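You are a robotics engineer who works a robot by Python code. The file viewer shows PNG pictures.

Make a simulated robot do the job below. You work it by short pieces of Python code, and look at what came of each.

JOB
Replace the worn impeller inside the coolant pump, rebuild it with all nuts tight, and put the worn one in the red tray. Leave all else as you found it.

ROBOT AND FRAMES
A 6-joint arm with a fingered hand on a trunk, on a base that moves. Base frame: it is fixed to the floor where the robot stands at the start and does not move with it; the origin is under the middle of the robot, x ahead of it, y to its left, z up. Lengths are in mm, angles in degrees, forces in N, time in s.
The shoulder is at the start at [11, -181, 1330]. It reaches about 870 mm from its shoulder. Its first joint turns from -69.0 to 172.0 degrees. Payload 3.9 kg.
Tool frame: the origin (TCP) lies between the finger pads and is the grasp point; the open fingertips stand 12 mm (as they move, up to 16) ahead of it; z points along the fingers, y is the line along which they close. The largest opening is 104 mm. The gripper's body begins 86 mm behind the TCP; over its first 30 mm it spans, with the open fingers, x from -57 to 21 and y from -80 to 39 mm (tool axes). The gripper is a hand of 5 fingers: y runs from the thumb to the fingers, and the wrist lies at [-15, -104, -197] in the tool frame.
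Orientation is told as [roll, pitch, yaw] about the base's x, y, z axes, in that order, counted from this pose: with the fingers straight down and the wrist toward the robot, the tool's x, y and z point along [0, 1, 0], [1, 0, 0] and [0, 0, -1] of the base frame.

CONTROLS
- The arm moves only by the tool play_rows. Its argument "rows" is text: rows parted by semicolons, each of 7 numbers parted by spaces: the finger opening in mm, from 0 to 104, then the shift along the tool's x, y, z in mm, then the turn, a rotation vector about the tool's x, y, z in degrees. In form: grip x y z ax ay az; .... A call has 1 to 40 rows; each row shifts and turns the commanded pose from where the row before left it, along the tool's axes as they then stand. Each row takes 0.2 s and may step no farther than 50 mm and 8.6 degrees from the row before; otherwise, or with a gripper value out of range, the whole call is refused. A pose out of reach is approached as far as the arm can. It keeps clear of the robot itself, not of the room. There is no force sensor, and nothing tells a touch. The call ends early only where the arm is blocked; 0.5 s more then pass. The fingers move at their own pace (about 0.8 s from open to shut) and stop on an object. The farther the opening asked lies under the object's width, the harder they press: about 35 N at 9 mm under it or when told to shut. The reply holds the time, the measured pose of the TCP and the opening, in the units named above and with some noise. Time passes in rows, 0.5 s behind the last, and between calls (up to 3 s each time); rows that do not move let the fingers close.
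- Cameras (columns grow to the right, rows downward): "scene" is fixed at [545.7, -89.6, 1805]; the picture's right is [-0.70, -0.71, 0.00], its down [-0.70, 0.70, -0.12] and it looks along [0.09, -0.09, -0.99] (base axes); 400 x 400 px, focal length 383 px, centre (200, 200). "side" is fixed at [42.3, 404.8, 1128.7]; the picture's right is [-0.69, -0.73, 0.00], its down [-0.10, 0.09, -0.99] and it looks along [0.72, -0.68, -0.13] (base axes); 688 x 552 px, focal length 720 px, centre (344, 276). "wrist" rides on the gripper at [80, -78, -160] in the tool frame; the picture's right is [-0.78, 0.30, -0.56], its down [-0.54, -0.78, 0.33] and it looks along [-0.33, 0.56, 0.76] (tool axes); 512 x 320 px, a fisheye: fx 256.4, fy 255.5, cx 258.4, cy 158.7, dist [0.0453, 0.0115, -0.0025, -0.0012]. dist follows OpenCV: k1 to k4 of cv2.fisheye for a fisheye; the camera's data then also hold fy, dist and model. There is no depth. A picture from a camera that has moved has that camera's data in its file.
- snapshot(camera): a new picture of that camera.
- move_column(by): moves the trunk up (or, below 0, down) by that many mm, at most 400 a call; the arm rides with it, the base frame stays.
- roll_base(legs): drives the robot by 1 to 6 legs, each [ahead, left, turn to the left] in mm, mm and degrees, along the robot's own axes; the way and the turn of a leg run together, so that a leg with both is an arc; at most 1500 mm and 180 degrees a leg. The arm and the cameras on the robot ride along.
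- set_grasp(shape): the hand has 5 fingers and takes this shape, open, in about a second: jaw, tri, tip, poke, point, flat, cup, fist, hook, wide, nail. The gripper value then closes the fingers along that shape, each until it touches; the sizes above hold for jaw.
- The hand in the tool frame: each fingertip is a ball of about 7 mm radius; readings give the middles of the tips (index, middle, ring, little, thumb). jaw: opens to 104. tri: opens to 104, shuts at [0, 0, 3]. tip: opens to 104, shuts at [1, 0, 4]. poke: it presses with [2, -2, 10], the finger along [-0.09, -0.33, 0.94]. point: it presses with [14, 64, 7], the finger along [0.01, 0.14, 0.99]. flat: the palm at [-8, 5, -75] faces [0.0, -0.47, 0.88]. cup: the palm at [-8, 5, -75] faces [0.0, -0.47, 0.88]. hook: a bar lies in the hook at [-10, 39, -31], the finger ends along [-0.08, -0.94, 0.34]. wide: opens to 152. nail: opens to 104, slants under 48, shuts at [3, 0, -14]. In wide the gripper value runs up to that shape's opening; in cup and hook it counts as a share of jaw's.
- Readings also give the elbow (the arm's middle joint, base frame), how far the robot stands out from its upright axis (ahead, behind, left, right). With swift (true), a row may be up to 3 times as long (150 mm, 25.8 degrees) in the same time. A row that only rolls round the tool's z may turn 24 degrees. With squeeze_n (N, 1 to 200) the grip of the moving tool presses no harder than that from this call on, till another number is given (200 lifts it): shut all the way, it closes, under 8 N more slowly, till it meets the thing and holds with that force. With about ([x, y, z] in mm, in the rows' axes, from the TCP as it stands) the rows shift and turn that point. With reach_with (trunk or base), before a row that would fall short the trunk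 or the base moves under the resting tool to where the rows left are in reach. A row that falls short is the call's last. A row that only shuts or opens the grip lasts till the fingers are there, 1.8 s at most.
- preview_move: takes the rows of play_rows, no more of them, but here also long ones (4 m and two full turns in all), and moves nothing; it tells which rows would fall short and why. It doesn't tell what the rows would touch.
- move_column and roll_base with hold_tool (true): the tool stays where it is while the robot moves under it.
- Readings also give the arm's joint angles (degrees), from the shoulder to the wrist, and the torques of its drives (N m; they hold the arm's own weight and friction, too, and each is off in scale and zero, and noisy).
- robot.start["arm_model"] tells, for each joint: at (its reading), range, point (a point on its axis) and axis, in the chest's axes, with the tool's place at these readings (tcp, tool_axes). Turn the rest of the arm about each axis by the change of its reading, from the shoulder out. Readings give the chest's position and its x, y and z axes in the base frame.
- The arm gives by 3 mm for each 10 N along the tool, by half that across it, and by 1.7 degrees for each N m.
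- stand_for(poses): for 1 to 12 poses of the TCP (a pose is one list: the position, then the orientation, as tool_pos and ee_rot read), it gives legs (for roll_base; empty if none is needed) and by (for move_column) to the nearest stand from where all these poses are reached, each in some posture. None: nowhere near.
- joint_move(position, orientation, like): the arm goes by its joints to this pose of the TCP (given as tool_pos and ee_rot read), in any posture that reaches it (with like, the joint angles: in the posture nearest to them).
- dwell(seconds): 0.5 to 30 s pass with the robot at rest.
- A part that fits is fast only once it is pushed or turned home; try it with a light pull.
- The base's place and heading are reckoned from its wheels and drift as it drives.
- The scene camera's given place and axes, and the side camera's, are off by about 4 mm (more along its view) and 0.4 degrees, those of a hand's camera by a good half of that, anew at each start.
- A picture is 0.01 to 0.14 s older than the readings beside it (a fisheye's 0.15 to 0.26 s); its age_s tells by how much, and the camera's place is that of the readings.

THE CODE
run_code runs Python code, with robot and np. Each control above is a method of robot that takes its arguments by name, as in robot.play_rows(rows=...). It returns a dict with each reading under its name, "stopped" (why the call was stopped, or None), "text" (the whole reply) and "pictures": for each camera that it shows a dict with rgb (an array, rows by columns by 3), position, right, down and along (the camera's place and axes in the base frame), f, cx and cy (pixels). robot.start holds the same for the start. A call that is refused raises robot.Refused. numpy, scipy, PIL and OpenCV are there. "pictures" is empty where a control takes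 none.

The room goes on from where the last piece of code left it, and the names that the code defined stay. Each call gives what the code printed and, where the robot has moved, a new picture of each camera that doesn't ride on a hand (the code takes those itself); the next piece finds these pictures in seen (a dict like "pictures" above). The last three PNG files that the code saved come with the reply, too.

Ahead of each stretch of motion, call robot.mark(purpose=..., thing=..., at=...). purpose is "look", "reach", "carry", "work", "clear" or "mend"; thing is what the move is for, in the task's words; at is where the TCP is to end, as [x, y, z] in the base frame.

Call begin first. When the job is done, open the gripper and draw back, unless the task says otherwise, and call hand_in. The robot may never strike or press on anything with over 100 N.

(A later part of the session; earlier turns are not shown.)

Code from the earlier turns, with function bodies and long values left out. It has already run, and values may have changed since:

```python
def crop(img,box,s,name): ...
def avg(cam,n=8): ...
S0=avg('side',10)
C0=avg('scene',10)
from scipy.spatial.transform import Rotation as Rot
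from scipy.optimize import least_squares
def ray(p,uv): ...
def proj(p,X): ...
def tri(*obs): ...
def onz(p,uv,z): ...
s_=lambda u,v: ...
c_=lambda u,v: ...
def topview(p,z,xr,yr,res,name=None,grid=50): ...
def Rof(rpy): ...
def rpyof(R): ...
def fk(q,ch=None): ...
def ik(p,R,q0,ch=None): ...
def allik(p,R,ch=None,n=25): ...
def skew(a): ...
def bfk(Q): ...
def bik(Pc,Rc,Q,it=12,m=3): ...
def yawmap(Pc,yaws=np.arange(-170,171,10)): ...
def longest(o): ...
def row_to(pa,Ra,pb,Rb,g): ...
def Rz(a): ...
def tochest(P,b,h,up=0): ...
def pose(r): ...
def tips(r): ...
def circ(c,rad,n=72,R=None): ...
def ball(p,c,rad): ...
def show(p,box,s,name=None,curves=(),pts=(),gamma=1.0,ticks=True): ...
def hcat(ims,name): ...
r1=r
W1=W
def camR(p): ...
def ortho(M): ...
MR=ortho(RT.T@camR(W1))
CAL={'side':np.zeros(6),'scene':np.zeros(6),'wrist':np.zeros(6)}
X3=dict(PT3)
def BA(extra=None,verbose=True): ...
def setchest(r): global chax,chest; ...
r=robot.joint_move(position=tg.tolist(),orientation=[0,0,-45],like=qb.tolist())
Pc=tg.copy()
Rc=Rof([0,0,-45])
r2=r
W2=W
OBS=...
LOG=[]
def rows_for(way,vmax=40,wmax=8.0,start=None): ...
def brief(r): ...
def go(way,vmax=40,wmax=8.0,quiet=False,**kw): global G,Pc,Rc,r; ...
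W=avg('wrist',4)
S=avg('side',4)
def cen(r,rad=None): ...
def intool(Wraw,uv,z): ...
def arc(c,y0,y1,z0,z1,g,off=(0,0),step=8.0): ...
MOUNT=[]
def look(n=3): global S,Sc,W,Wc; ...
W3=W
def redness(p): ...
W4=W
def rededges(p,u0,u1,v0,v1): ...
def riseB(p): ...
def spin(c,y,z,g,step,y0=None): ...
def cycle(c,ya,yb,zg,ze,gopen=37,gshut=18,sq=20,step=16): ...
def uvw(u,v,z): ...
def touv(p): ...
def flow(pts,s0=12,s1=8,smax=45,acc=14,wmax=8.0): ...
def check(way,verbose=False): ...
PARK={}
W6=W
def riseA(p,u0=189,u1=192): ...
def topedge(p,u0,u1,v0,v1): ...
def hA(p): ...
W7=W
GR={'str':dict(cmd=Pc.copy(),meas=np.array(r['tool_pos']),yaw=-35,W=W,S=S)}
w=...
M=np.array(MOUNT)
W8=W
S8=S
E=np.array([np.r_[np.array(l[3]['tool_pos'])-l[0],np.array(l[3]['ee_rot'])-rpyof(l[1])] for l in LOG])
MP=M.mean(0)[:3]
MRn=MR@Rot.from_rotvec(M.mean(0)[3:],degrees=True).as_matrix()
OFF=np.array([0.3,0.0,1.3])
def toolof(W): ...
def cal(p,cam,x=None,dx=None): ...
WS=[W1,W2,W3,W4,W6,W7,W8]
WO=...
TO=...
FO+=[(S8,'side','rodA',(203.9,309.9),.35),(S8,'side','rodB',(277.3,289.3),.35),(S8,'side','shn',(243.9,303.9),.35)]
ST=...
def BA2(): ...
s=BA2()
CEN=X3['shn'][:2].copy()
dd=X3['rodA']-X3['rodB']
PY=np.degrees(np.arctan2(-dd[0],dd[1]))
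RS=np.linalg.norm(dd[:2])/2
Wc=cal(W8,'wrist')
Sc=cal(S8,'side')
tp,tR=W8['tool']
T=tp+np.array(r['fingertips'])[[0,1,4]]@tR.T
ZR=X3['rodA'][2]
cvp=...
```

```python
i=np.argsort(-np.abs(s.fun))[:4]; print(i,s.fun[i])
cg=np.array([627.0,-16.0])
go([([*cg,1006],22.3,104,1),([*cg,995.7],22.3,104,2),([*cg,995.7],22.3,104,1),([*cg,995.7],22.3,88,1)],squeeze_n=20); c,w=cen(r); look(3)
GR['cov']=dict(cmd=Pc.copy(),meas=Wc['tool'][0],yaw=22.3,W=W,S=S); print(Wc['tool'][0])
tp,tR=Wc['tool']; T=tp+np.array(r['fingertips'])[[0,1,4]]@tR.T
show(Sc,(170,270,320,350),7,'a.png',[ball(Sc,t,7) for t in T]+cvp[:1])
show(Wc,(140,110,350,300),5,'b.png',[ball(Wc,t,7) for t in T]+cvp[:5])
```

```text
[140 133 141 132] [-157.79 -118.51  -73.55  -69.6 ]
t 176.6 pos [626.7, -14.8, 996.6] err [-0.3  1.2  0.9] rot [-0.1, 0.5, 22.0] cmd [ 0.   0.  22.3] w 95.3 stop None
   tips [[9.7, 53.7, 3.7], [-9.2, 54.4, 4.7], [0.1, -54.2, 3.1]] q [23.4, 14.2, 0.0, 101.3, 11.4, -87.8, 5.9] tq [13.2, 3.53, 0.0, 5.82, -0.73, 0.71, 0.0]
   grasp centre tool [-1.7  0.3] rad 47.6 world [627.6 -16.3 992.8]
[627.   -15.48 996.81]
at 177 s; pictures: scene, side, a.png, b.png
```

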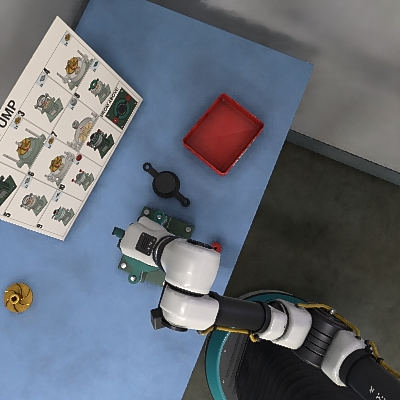

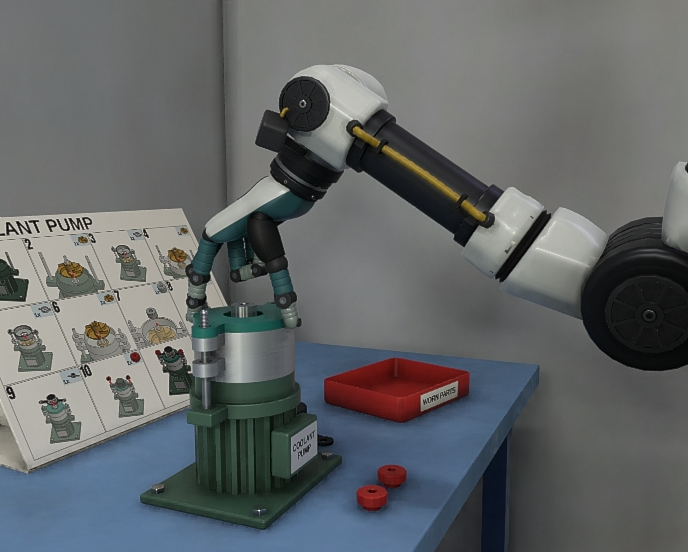

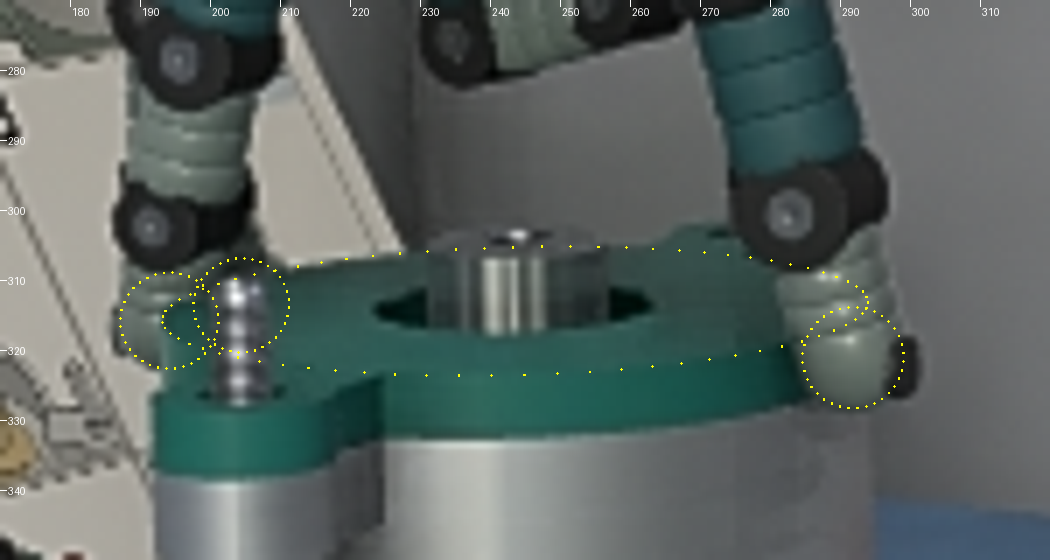

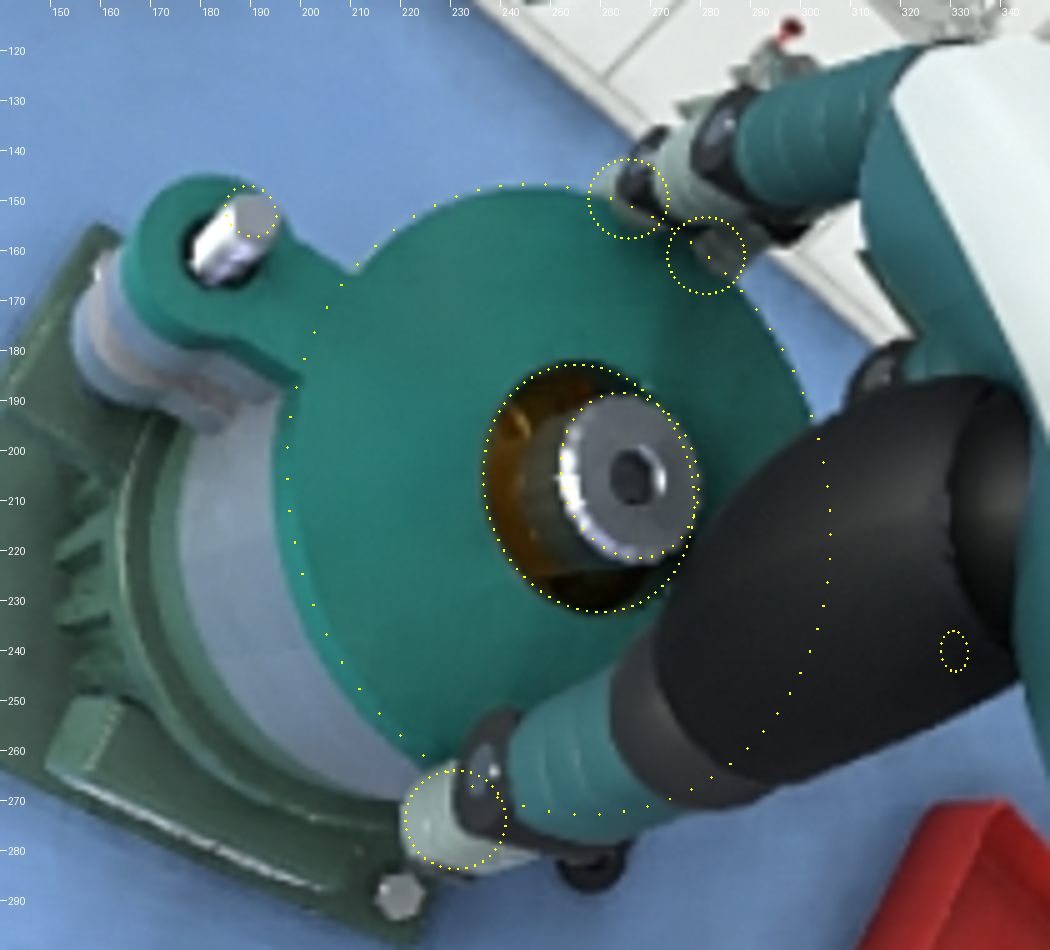

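```python
WO=[(i,{(4,'b2'):'b1',(5,'b1'):'b2'}.get((i,k),k),dz,uv,sg) for i,k,dz,uv,sg in WO]
robot.mark(purpose='carry',thing='teal cover to the table',at=uvw(0,190,830).tolist())
go([([*cg,z],22.3,88,1) for z in (999,1005,1013,1023,1034,1043,1043)]); cen(r); look(3)
GR['cov']['Wup']=W; GR['cov']['Sup']=S
show(Sc,(170,230,320,350),7,'a.png')
show(Wc,(140,110,350,300),5,'b.png')
for u,v,yaw in [(0,190,35),(0,190,45),(-135,170,40),(-135,170,55),(-135,170,65)]:
    print(u,v,yaw); check(flow([(uvw(u*.3,80,1045),30,88),(uvw(u,v,990),yaw,88),(uvw(u,v,829),yaw,88)]))
```

```text
t 178.3 pos [625.9, -15.3, 1043.2] err [-1.1  0.7  0.2] rot [-0.1, 0.3, 22.0] cmd [ 0.   0.  22.3] w 94.8 stop None
   tips [[9.7, 53.7, 3.7], [-9.2, 54.4, 4.7], [-0.5, -54.9, 2.8]] q [27.3, 15.2, 0.0, 105.1, 12.6, -95.2, 6.7] tq [14.49, 4.25, 0.05, 6.27, -0.72, 0.88, 0.05]
   grasp centre tool [-1.8 -0. ] rad 47.9 world [ 626.5  -16.9 1039.5]
0 190 35
check rows 11 err 0.0 sv 85 qmin [ 19. -15.  77. -10. -97.  -9.] qmax [ 29.  13. 105.  12. -59.   5.] elbow zmin [ 185.   -9. 1032.]
0 190 45
check rows 11 err 0.0 sv 85 qmin [ 20. -12.  77.  -1. -97. -19.] qmax [ 29.  13. 105.  12. -62.   5.] elbow zmin [ 197.  -19. 1032.]
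-135 170 40
check rows 11 err 3.1 sv 65 qmin [  -4.  -21.  106.  -11. -103.  -23.] qmax [ 27.  14. 126.  12. -66.   5.] elbow zmin [  65.  -53. 1007.]
-135 170 55
check rows 11 err 0.0 sv 60 qmin [  -2.  -13.  107.    4. -105.  -32.] qmax [ 27.  13. 127.  12. -72.   6.] elbow zmin [  89.  -76. 1001.]
-135 170 65
check rows 13 err 0.0 sv 59 qmin [  -0.   -8.  106.    5. -107.  -40.] qmax [ 27.  13. 126.  18. -77.   6.] elbow zmin [ 107.  -88. 1000.]
at 178 s; pictures: scene, side, a.png, b.png
```

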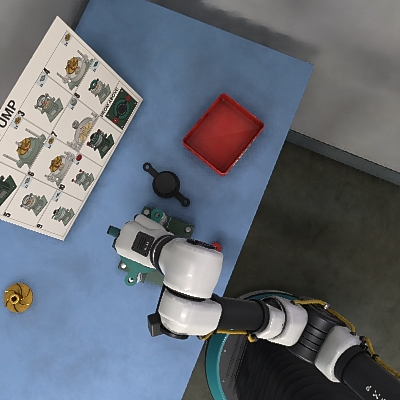

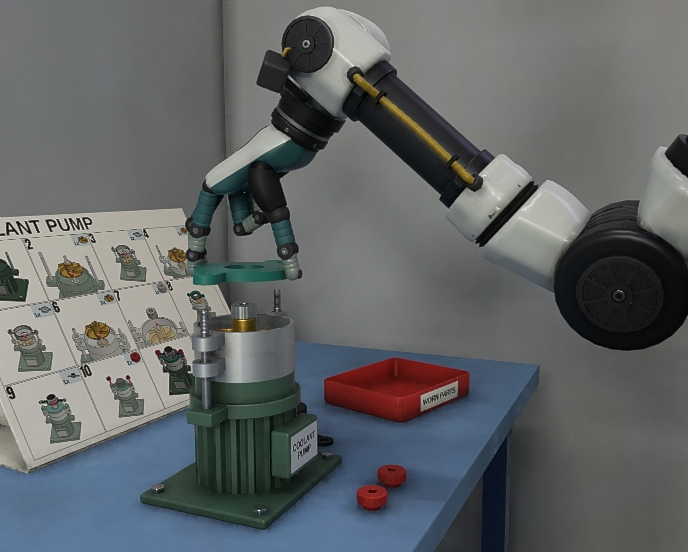

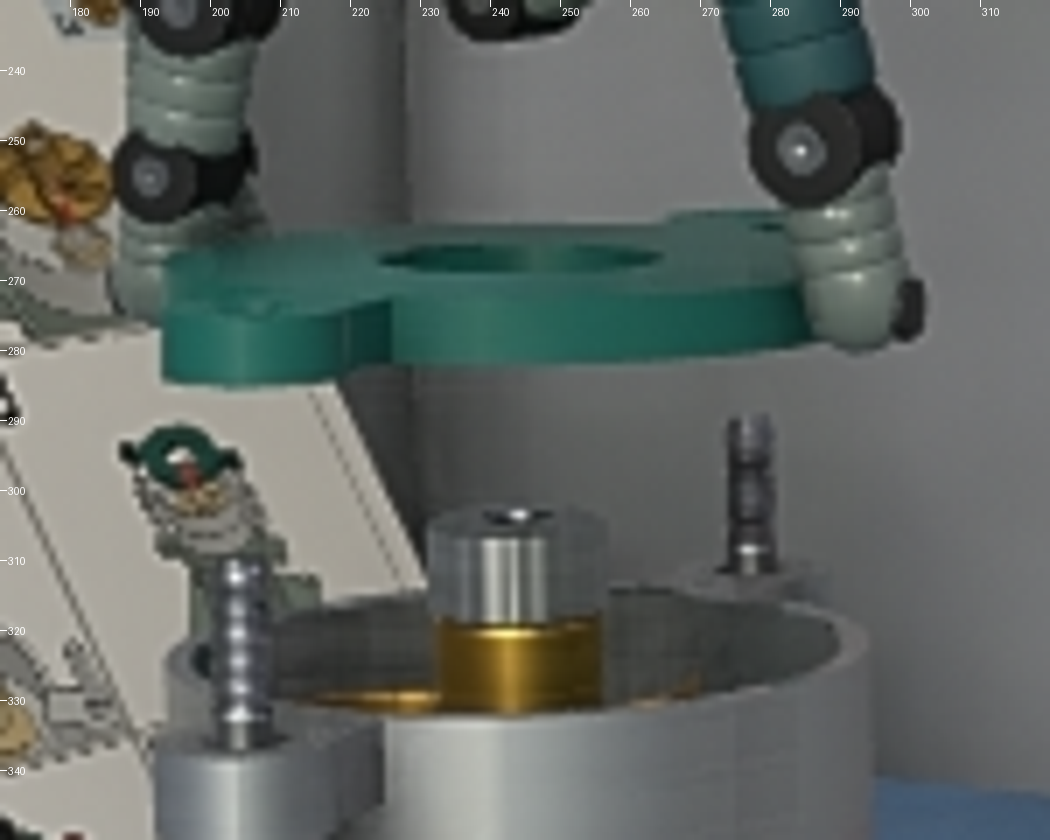

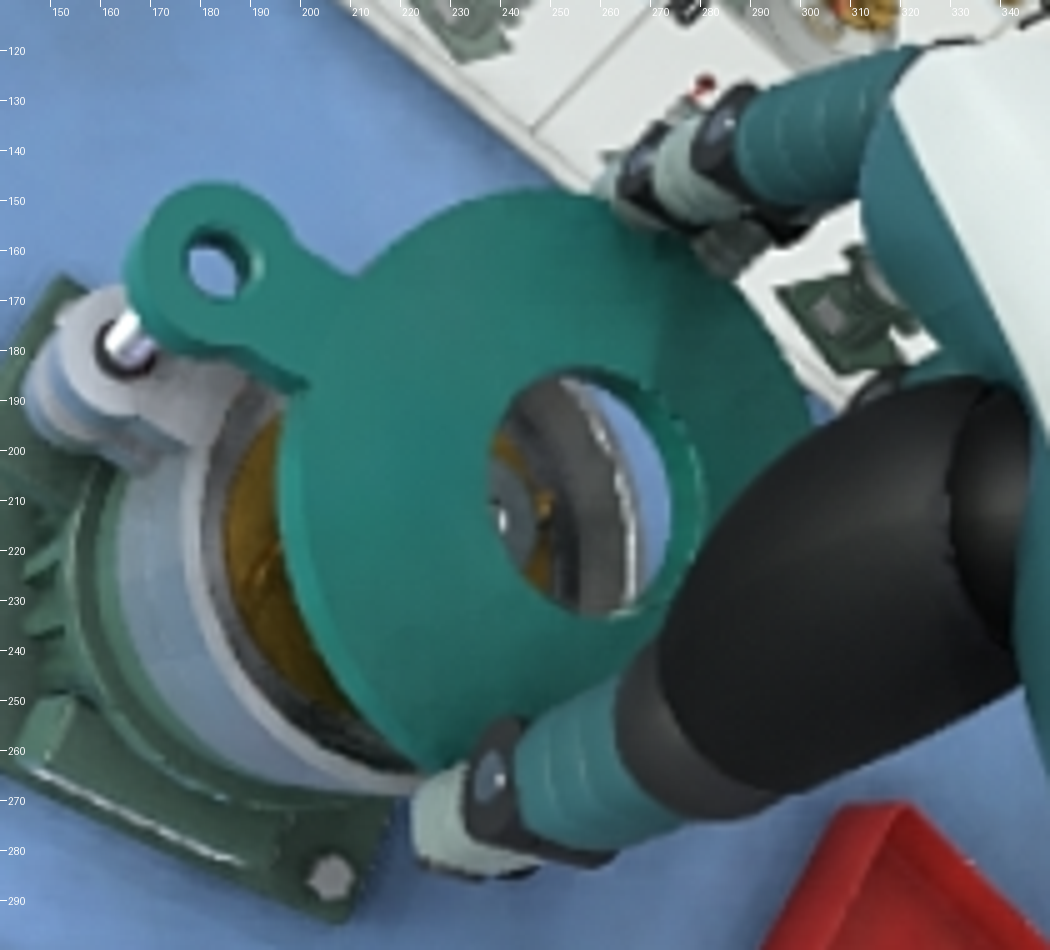

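```python
pk=uvw(10,195,830.3)
w=flow([(uvw(3,80,1047),28,88),(uvw(9,180,1030),35,88),(uvw(10,195,950),38,88),(pk+[0,0,8],38,88)],s0=12,s1=7)+[(pk,38,88,2),(pk,38,88,1)]
if check(w):
    go(w); cen(r); look(3); print(Wc['tool'][0])
    u,v=proj(Sc,pk); show(Sc,(max(0,u-90),v-70,u+90,min(552,v+45)),6,'a.png',[circ([*Wc['tool'][0][:2],820.8],50)])
    show(Wc,(140,110,350,300),5,'b.png')
Cc=cal(avg('scene',4),'scene'); show(Cc,(110,205,190,290),12,'c.png')
```

```text
check rows 13 err 0.0 sv 85 qmin [ 21. -14.  74.  -8. -97. -11.] qmax [ 31.  13. 105.  12. -59.   5.] elbow zmin [ 197.   -7. 1037.]
t 180.0 pos [573.5, 148.3, 1035.5] err [  9.7 -20.2 205.2] rot [0.2, -0.1, 33.9] cmd [ 0.  0. 38.] w 94.8 stop None
   tips [[9.7, 53.7, 3.7], [-9.2, 54.4, 4.7], [-0.2, -54.4, 2.6]] q [31.3, -13.6, 0.0, 98.5, -8.7, -92.6, -8.1] tq [15.68, -2.72, 0.24, 6.35, -0.71, 0.84, 0.07]
!! time: 180.0
tool_pos: [573.5, 148.3, 1035.5]
ee_rot: [0.2, -0.1, 33.9]
width: 94.8
shape: tri
fingertips: [[9.7, 53.7, 3.7], [-9.2, 54.4, 4.7], [-24.4, -5.2, -64.6], [-36.5, -6.7, -70.0], [-0.2, -54.4, 2.6]]
joint angles: [31.3, -13.6, 0.0, 98.5, -8.7, -92.6, -8.1]
joint torques: [15.68, -2.72, 0.24, 6.35, -0.71, 0.84, 0.07]
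elbow: [235.8, 26.5, 1071.6]
out of reach, approached as far as the arm can: row 6 (row 6: the arm would meet the robot's body; short by 40.0 mm and 3.0 degrees)
joints allow a turn about the tool's z of: [0.0, -80.0]
trunk travel left (down, up): [-432.0, 25.0]
robot x, y, heading: [10.0, 33.3, 25.9]
stands out: [637.0, 305.0, 284.0, 284.0]
chest position: [-15.8, 15.7, 1328.6]
chest axes: [[0.8993, 0.4374, -0.0038], [-0.4374, 0.8993, 0.0018], [0.0042, 0.0, 1.0]]
Traceback (most recent call last):
  File "code41", line 5, in <module>
    go(w); cen(r); look(3); print(Wc['tool'][0])
    ~~^^^
  File "code14", line 28, in go
    if r['stopped'] or 'short' in r['text']: print('!!',r['text']); raise RuntimeError('stopped')
                                                                    ^^^^^^^^^^^^^^^^^^^^^^^^^^^^^
RuntimeError: stopped
at 180 s; pictures: scene, side
```

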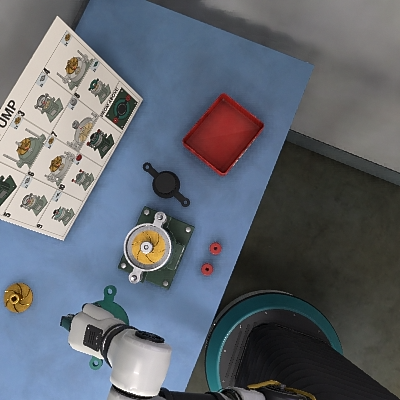

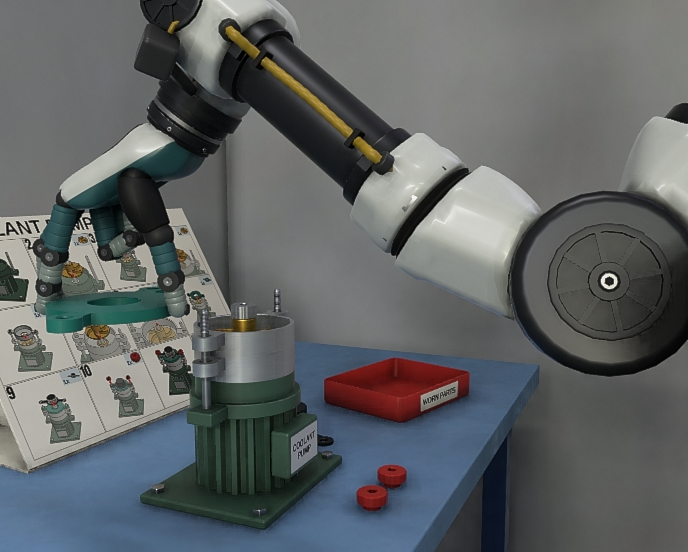

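```python
def rebase():
    global Pc,Rc
    look(1); tp,tR=toolof({k:v for k,v in W.items() if k!='cmd'}); Pc=tp-np.array([0,0,0.5]); Rc=Rof([0,0,rpyof(tR)[2]]); print('rebased',Pc,rpyof(tR))
rebase(); print(touv(Pc))
def prev(way):
    rows,_=rows_for(way); t=robot.preview_move(rows='; '.join(rows))['text'].split('\n')[0]; print('preview:',t); return 'would fall short' not in t
for yaw in (46,52):
    pk=uvw(10,192,830.3)
    w=flow([(uvw(10,186,1015),yaw-4,88),(uvw(10,192,950),yaw,88),(pk+[0,0,8],yaw,88)],s0=8,s1=7)+[(pk,yaw,88,2),(pk,yaw,88,1)]
    check(w); prev(w)
Cc=cal(avg('scene',6),'scene'); show(Cc,(110,205,190,290),12,'c.png')
```

```text
rebased [ 573.56  148.66 1034.51] [ 0.2  -0.14 33.94]
[ 11.6  172.97]
check rows 9 err 0.0 sv 97 qmin [ 22. -12.  75.  -4. -92. -20.] qmax [ 30.  -9.  98.   4. -61. -12.] elbow zmin [ 207.  -15. 1036.]
preview: would fall short: row 3, 4, 5, 6, 7, 8, 9 (row 3: the arm would meet the robot's body; short by 32.0 mm and 2.0 degrees; another posture of the arm reaches the last pose; with reach_with the robot looks for a place from which the rows are in reach)
check rows 10 err 0.0 sv 97 qmin [ 23. -12.  74.  -2. -93. -27.] qmax [ 31.  -7.  98.   9. -63. -13.] elbow zmin [ 216.  -20. 1038.]
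preview: every row is in reach
at 180 s; pictures: scene, side, c.png
```

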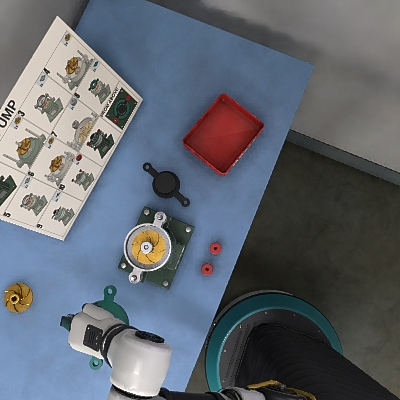

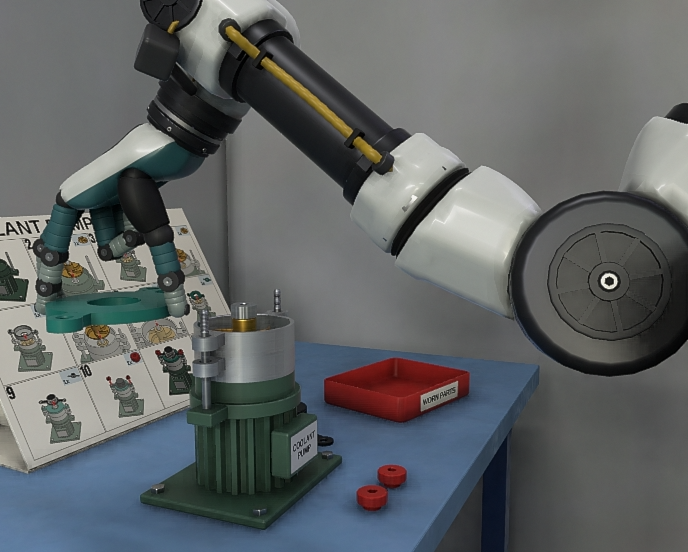

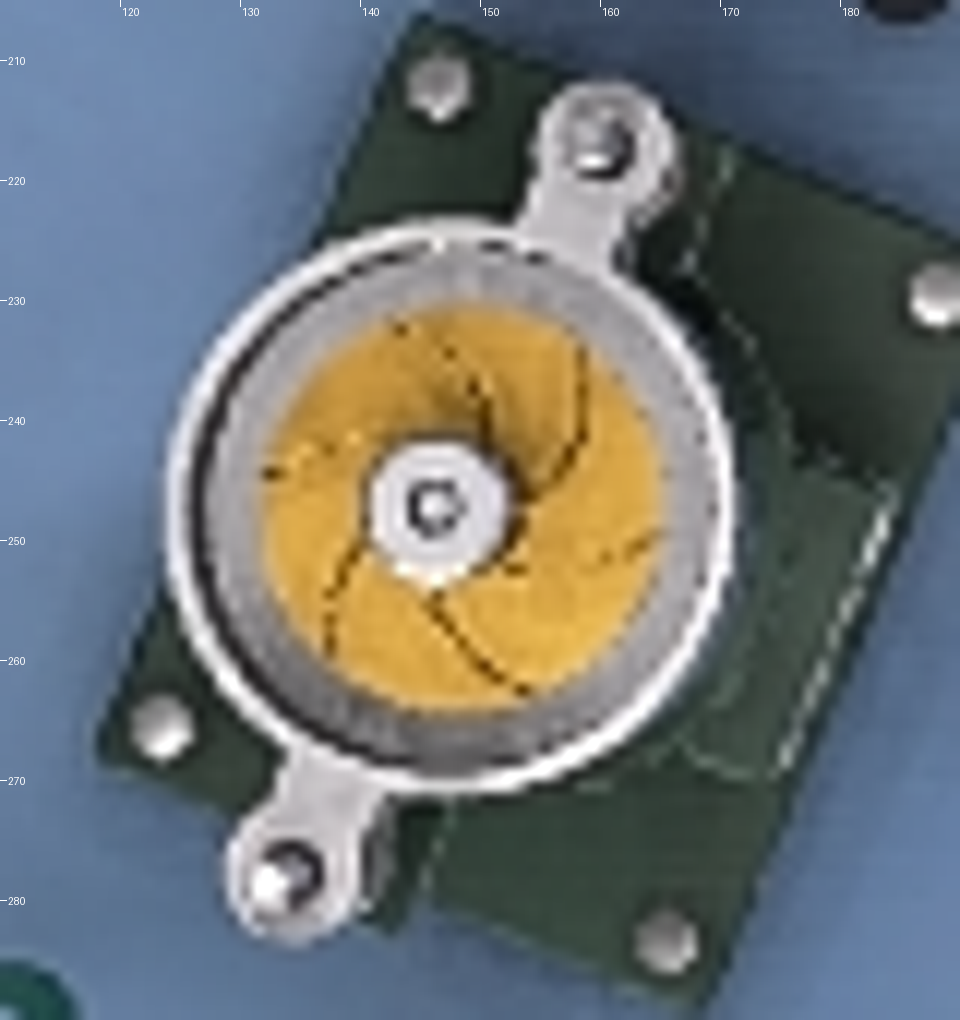

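```python
C_top3=Cc
yaw=54; pk=uvw(12,190,830.5)
w=flow([(uvw(12,182,1015),48,88),(uvw(12,190,950),yaw,88),(pk+[0,0,8],yaw,88)],s0=8,s1=7)+[(pk,yaw,88,2),(pk,yaw,88,1)]
if check(w) and prev(w):
    robot.mark(purpose='carry',thing='teal cover to the table',at=pk.tolist())
    go(w); cen(r); look(3); print(Wc['tool'][0])
    u,v=proj(Sc,pk); show(Sc,(max(0,u-90),v-90,u+120,min(552,v+45)),5,'a.png',[circ([*Wc['tool'][0][:2],820.8],50)])
    show(Wc,(140,110,350,300),5,'b.png')
```

```text
check rows 10 err 0.0 sv 97 qmin [ 23. -11.  74.  -2. -93. -29.] qmax [ 31.  -7.  98.  11. -64. -13.] elbow zmin [ 221.  -23. 1039.]
preview: every row is in reach
t 182.3 pos [564.7, 164.0, 832.4] err [-2.8 -0.6  1.9] rot [0.2, -0.2, 53.9] cmd [ 0.  0. 54.] w 94.8 stop None
   tips [[9.2, 53.2, 5.2], [-9.2, 54.4, 4.7], [-0.2, -54.4, 2.6]] q [22.8, -7.3, 0.0, 74.9, 10.3, -64.3, -28.7] tq [13.76, -1.5, 0.63, 7.55, -0.47, 0.61, 0.03]
   grasp centre tool [-3.5  0.1] rad 47.6 world [567.6 162.  828.2]
[565.05 164.1  832.19]
at 182 s; pictures: scene, side, a.png, b.png
```

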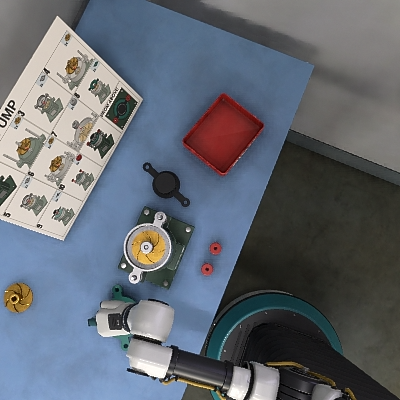

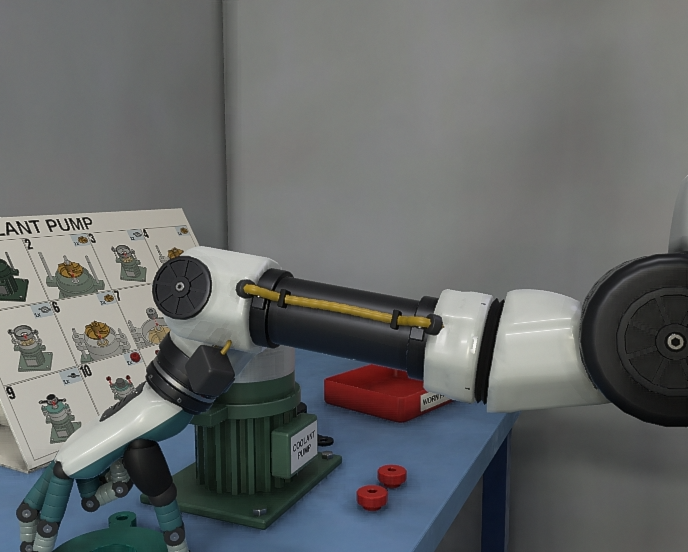

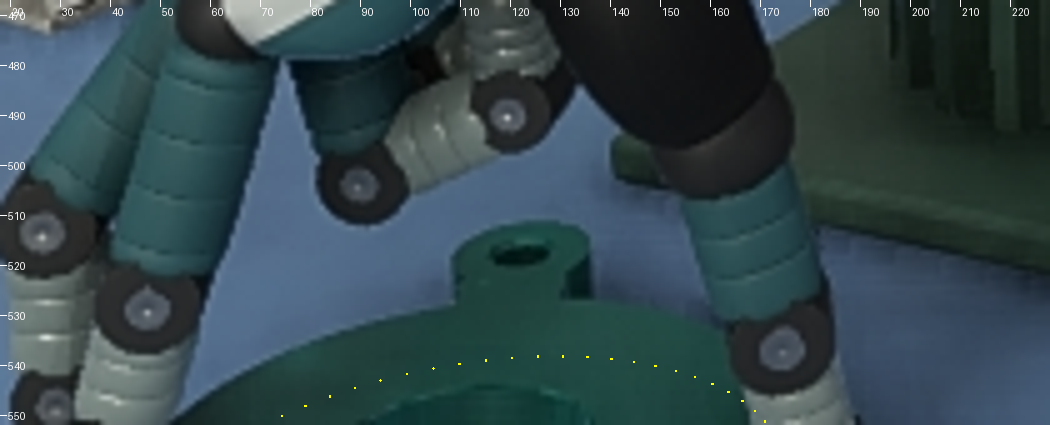

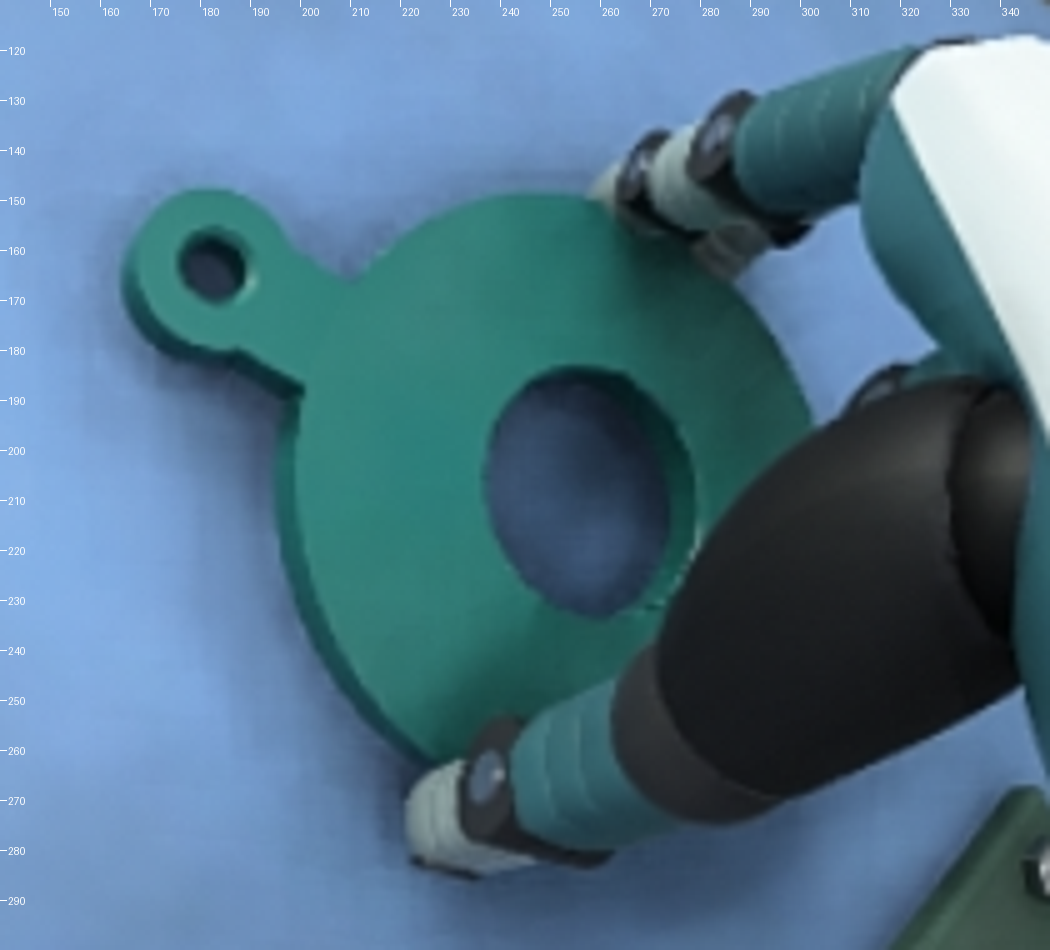

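```python
def meas(): return toolof({k:v for k,v in W.items() if k!='cmd'})
def sync(al=0.7):
    global Pc
    d=meas()[0]-Pc-OFF; Pc=Pc+al*d; print('sync',d.round(1))
sync(0.85)
p0=Pc+[0,0,-1.6]
go([(p0,54,88,1),(p0,54,88,1)],quiet=True)
robot.mark(purpose='clear',thing='teal cover',at=(p0+[0,0,30]).tolist())
go([(p0,54,104,1),(p0,54,104,1)]); look(3); PARK['cov']=dict(cmd=Pc.copy(),meas=Wc['tool'][0],yaw=54,W=W); print(PARK['cov']['meas'])
show(Wc,(140,110,350,300),4,'c.png')
w=flow([(Pc+[0,0,30],54,104),(uvw(12,186,950),52,80),(uvw(8,150,1035),38,55),(uvw(2,70,1052),0,42),(uvw(0,10,1046),-45,38),([*CEN,1024],-62,38)],s0=8,s1=7)
w+=[(w[-1][0],-62,38,2)]
if check(w) and prev(w):
    robot.mark(purpose='reach',thing='shaft nut',at=[628,-16,1004])
    go(w); look(4); tp,tR=Wc['tool']; T=tp+np.array(r['fingertips'])[[0,1,4]]@tR.T; print(tp)
    cvs=[circ(X3['shn'],12.5,36),circ([*CEN,994.5],12.5,36),circ([*CEN,988.3],50.5),circ([*CEN,988.3],46.5)]
    show(Sc,(180,250,310,350),8,'a.png',[ball(Sc,t,7) for t in T]+cvs)
    show(Wc,(160,130,330,290),6,'b.png',[ball(Wc,t,7) for t in T]+cvs)
```

```text
sync [-2.8 -0.5  0.4]
t 184.3 pos [564.6, 164.9, 830.9] err [-0.6  0.7  1.7] rot [0.1, -0.5, 53.7] cmd [ 0.  0. 54.] w 101.8 stop None
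   tips [[9.5, 53.3, 4.4], [-8.7, 57.1, 4.1], [-0.8, -59.2, 1.9]] q [22.6, -7.3, 0.0, 74.8, 10.4, -63.8, -28.9] tq [12.75, -1.35, 1.12, 5.75, -0.48, 0.27, 0.0]
[564.89 164.4  830.86]
check rows 20 err 0.0 sv 94 qmin [  23.   -8.   74.  -41. -108.  -29.] qmax [ 39.  -2. 102.  11. -66.  74.] elbow zmin [ 218.  -22. 1039.]
preview: every row is in reach
t 188.7 pos [627.7, -15.9, 1024.5] err [-0.1  0.1  0.5] rot [0.1, -0.2, -62.4] cmd [  0.   0. -62.] w 38.2 stop None
   tips [[7.7, 25.3, 3.6], [-9.0, 25.2, 4.0], [-0.2, -27.0, 2.8]] q [39.3, -3.0, 0.0, 74.5, -42.0, -108.1, 74.6] tq [15.68, 0.04, 0.63, 6.29, -1.35, 0.21, -0.03]
[ 627.64  -16.12 1024.66]
at 189 s; pictures: scene, side, c.png, a.png, b.png
```

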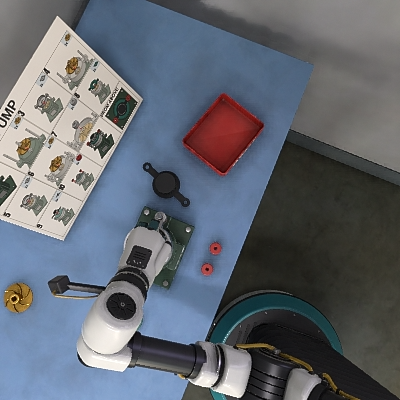

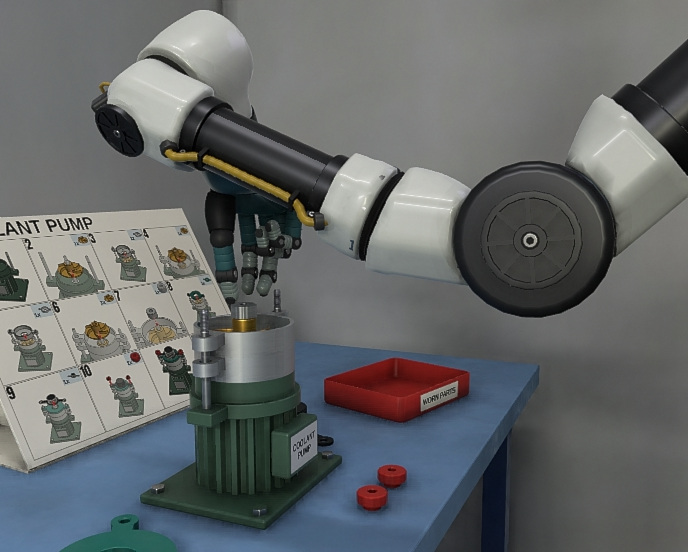

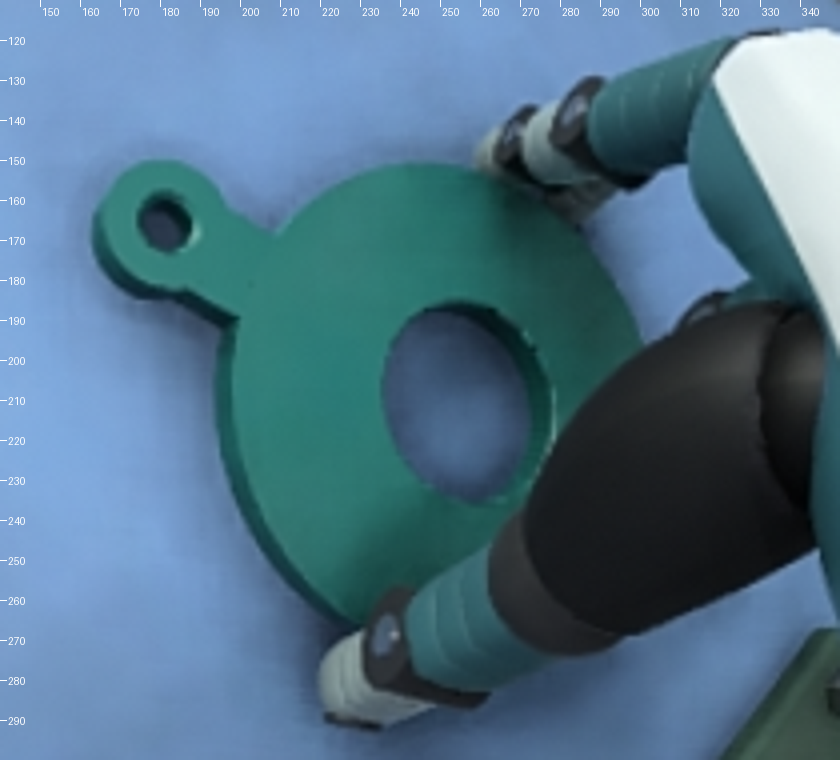

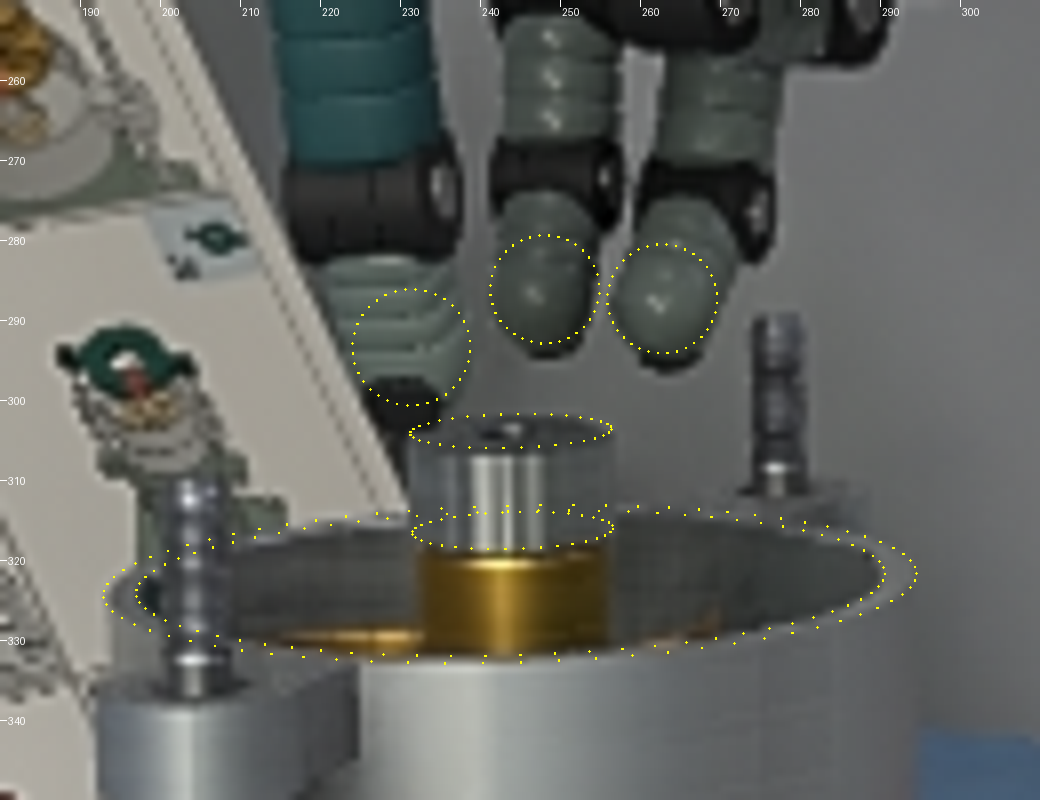

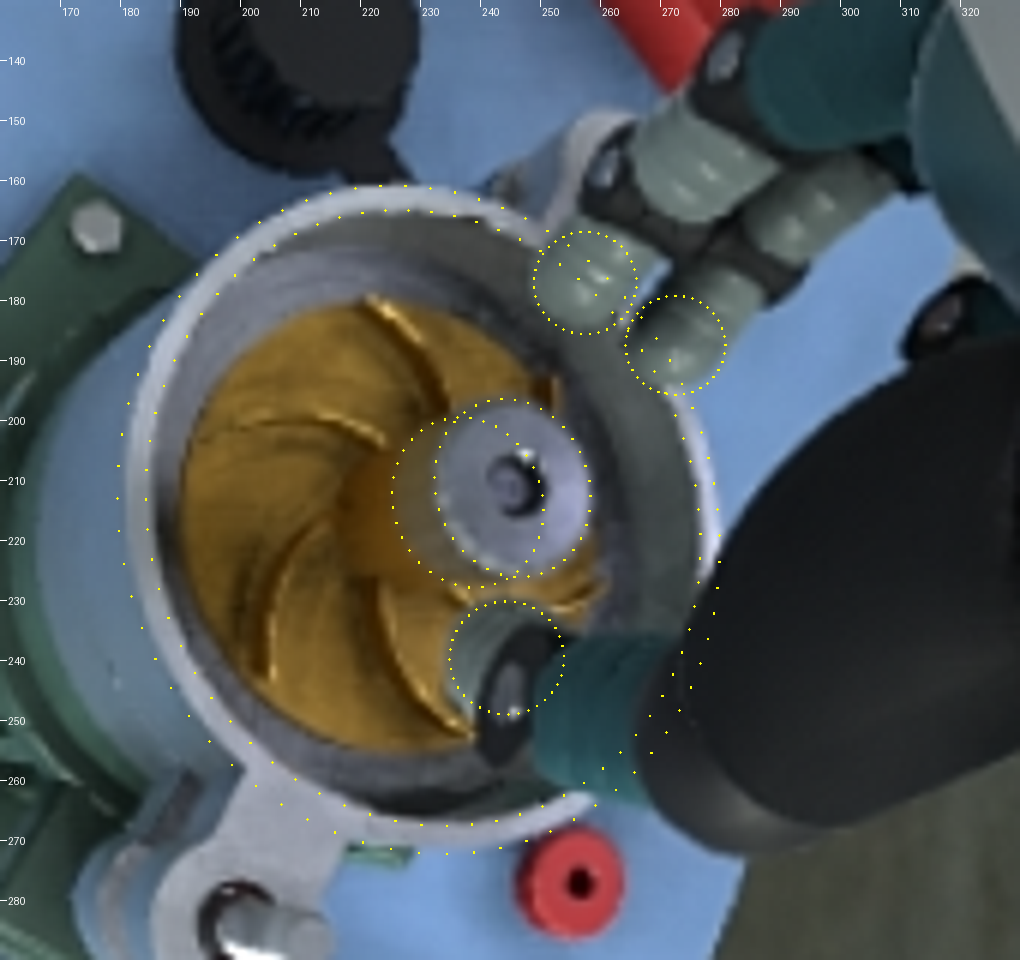

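```python
W9=W;S9=S
sc=np.array([627.7,-15.9])
go([([*sc,1005],-62,35,3),([*sc,1005],-62,14,1)],squeeze_n=20); c,w=cen(r); look(2); Wa=Wc
if np.abs(c).max()<2.5:
    robot.mark(purpose='work',thing='shaft nut: unscrew',at=[628,-16,1006])
    go(arc(sc,-62,-38,1005,1005,14,step=6)+[([*sc,1005],-38,14,1)]); cen(r)
look(3)
hcat([topview(Wa,975,(575,680),(-70,40),0.2,grid=0),topview(Wc,975,(575,680),(-70,40),0.2,grid=0)],'a.png')
show(Wc,(160,130,330,290),6,'b.png')
```

```text
t 190.8 pos [628.1, -15.8, 1004.7] err [ 0.4  0.1 -0.3] rot [0.1, -0.1, -62.2] cmd [  0.   0. -62.] w 20.6 stop None
   tips [[9.3, 16.2, 3.2], [-9.4, 16.1, 2.7], [0.2, -17.8, 1.9]] q [37.8, -3.0, 0.0, 73.3, -41.5, -105.9, 76.3] tq [15.85, 2.05, 0.31, 6.14, -1.52, 0.24, 0.06]
   grasp centre tool [0.  0.5] rad 11.3 world [ 628.4  -16.2 1002.1]
t 192.2 pos [627.6, -15.9, 1005.7] err [-0.1  0.   0.7] rot [-0.3, 0.1, -38.2] cmd [  0.   0. -38.] w 19.8 stop None
   tips [[9.3, 16.2, 3.2], [-7.9, 15.2, 3.5], [2.5, -16.2, 2.3]] q [31.6, -1.6, 0.0, 85.5, -34.8, -97.7, 53.8] tq [17.03, -0.07, 0.36, 6.66, -1.35, 0.73, 0.15]
   grasp centre tool [1.6 0.9] rad 10.1 world [ 629.3  -15.2 1002.7]
at 192 s; pictures: scene, side, a.png, b.png
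```

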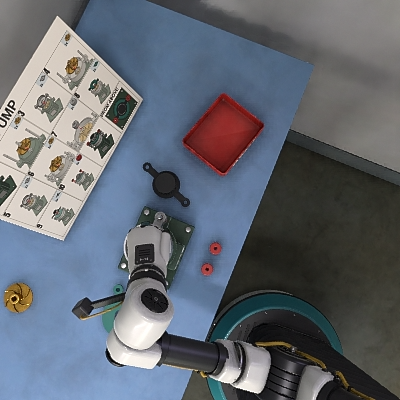

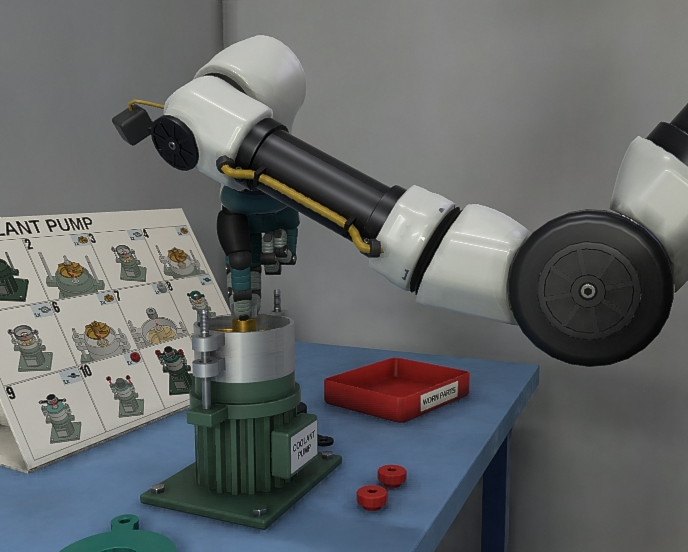

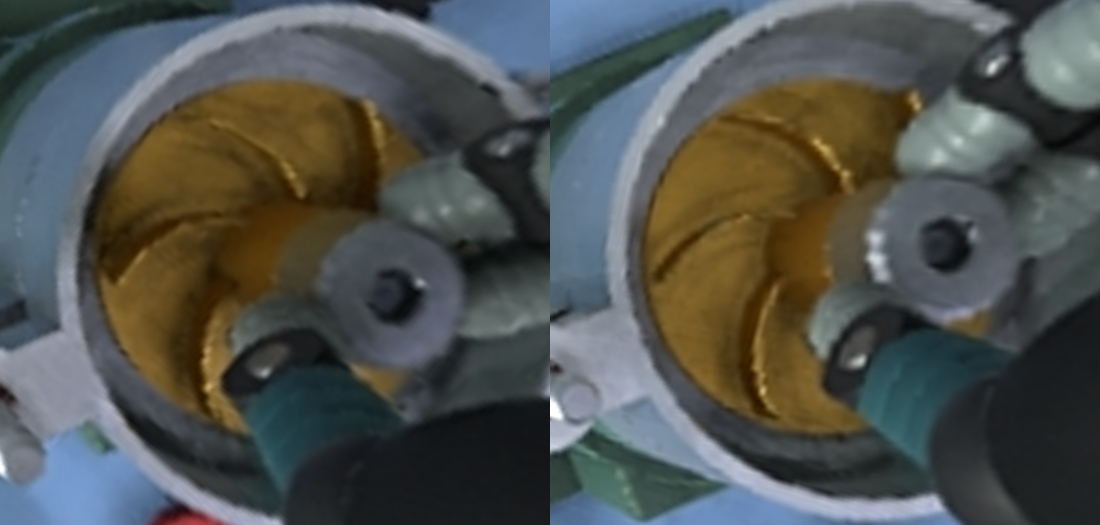

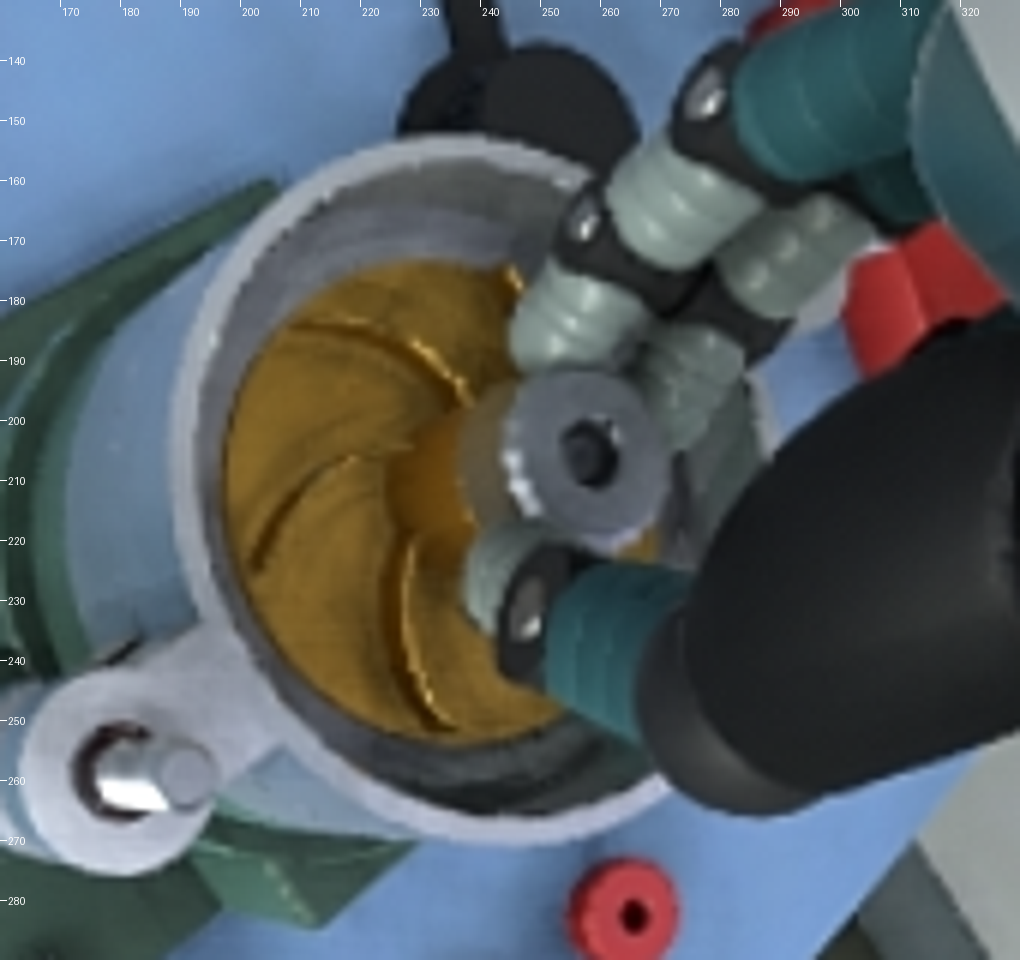

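```python
go(arc(sc,-38,-6,1005,1005.3,14,step=8)); c,w=cen(r)
if abs(r['fingertips'][4][0])<3.5:
    w=[spin(sc,104,1005.3,14,16)]
    if prev(arc(sc,-6,104,1005.3,1005.3,14)): go(w); cen(r)
look(4)
hcat([show(Sc,(215,285,275,340),9),show(S9,(215,285,275,340),9)],'a.png')
show(Wc,(160,130,330,290),6,'b.png')
```

```text
t 193.4 pos [628.1, -15.6, 1006.1] err [0.4 0.3 0.8] rot [-0.2, 0.2, -5.9] cmd [ 0.  0. -6.] w 18.9 stop None
   tips [[7.7, 16.2, 3.9], [-9.2, 15.3, 3.8], [0.0, -17.1, 2.4]] q [25.9, 4.7, 0.0, 97.7, -14.1, -91.0, 26.5] tq [16.19, 1.13, 0.46, 7.0, -0.7, 0.98, 0.09]
   grasp centre tool [0.1 0.4] rad 10.5 world [ 628.5  -15.6 1002.7]
preview: every row is in reach
t 195.2 pos [628.0, -16.3, 1004.7] err [ 0.3 -0.4 -0.6] rot [-0.2, -0.2, 104.3] cmd [  0.   0. 104.] w 18.9 stop None
   tips [[9.5, 15.3, 3.2], [-9.1, 14.9, 2.4], [0.1, -17.8, 1.8]] q [42.9, 24.2, 0.0, 73.0, 59.1, -108.8, -70.3] tq [16.49, 3.3, 0.25, 6.19, 1.08, -0.27, 0.1]
   grasp centre tool [ 0.5 -0. ] rad 10.8 world [ 627.5  -16.5 1002.2]
at 195 s; pictures: scene, side, a.png, b.png
```

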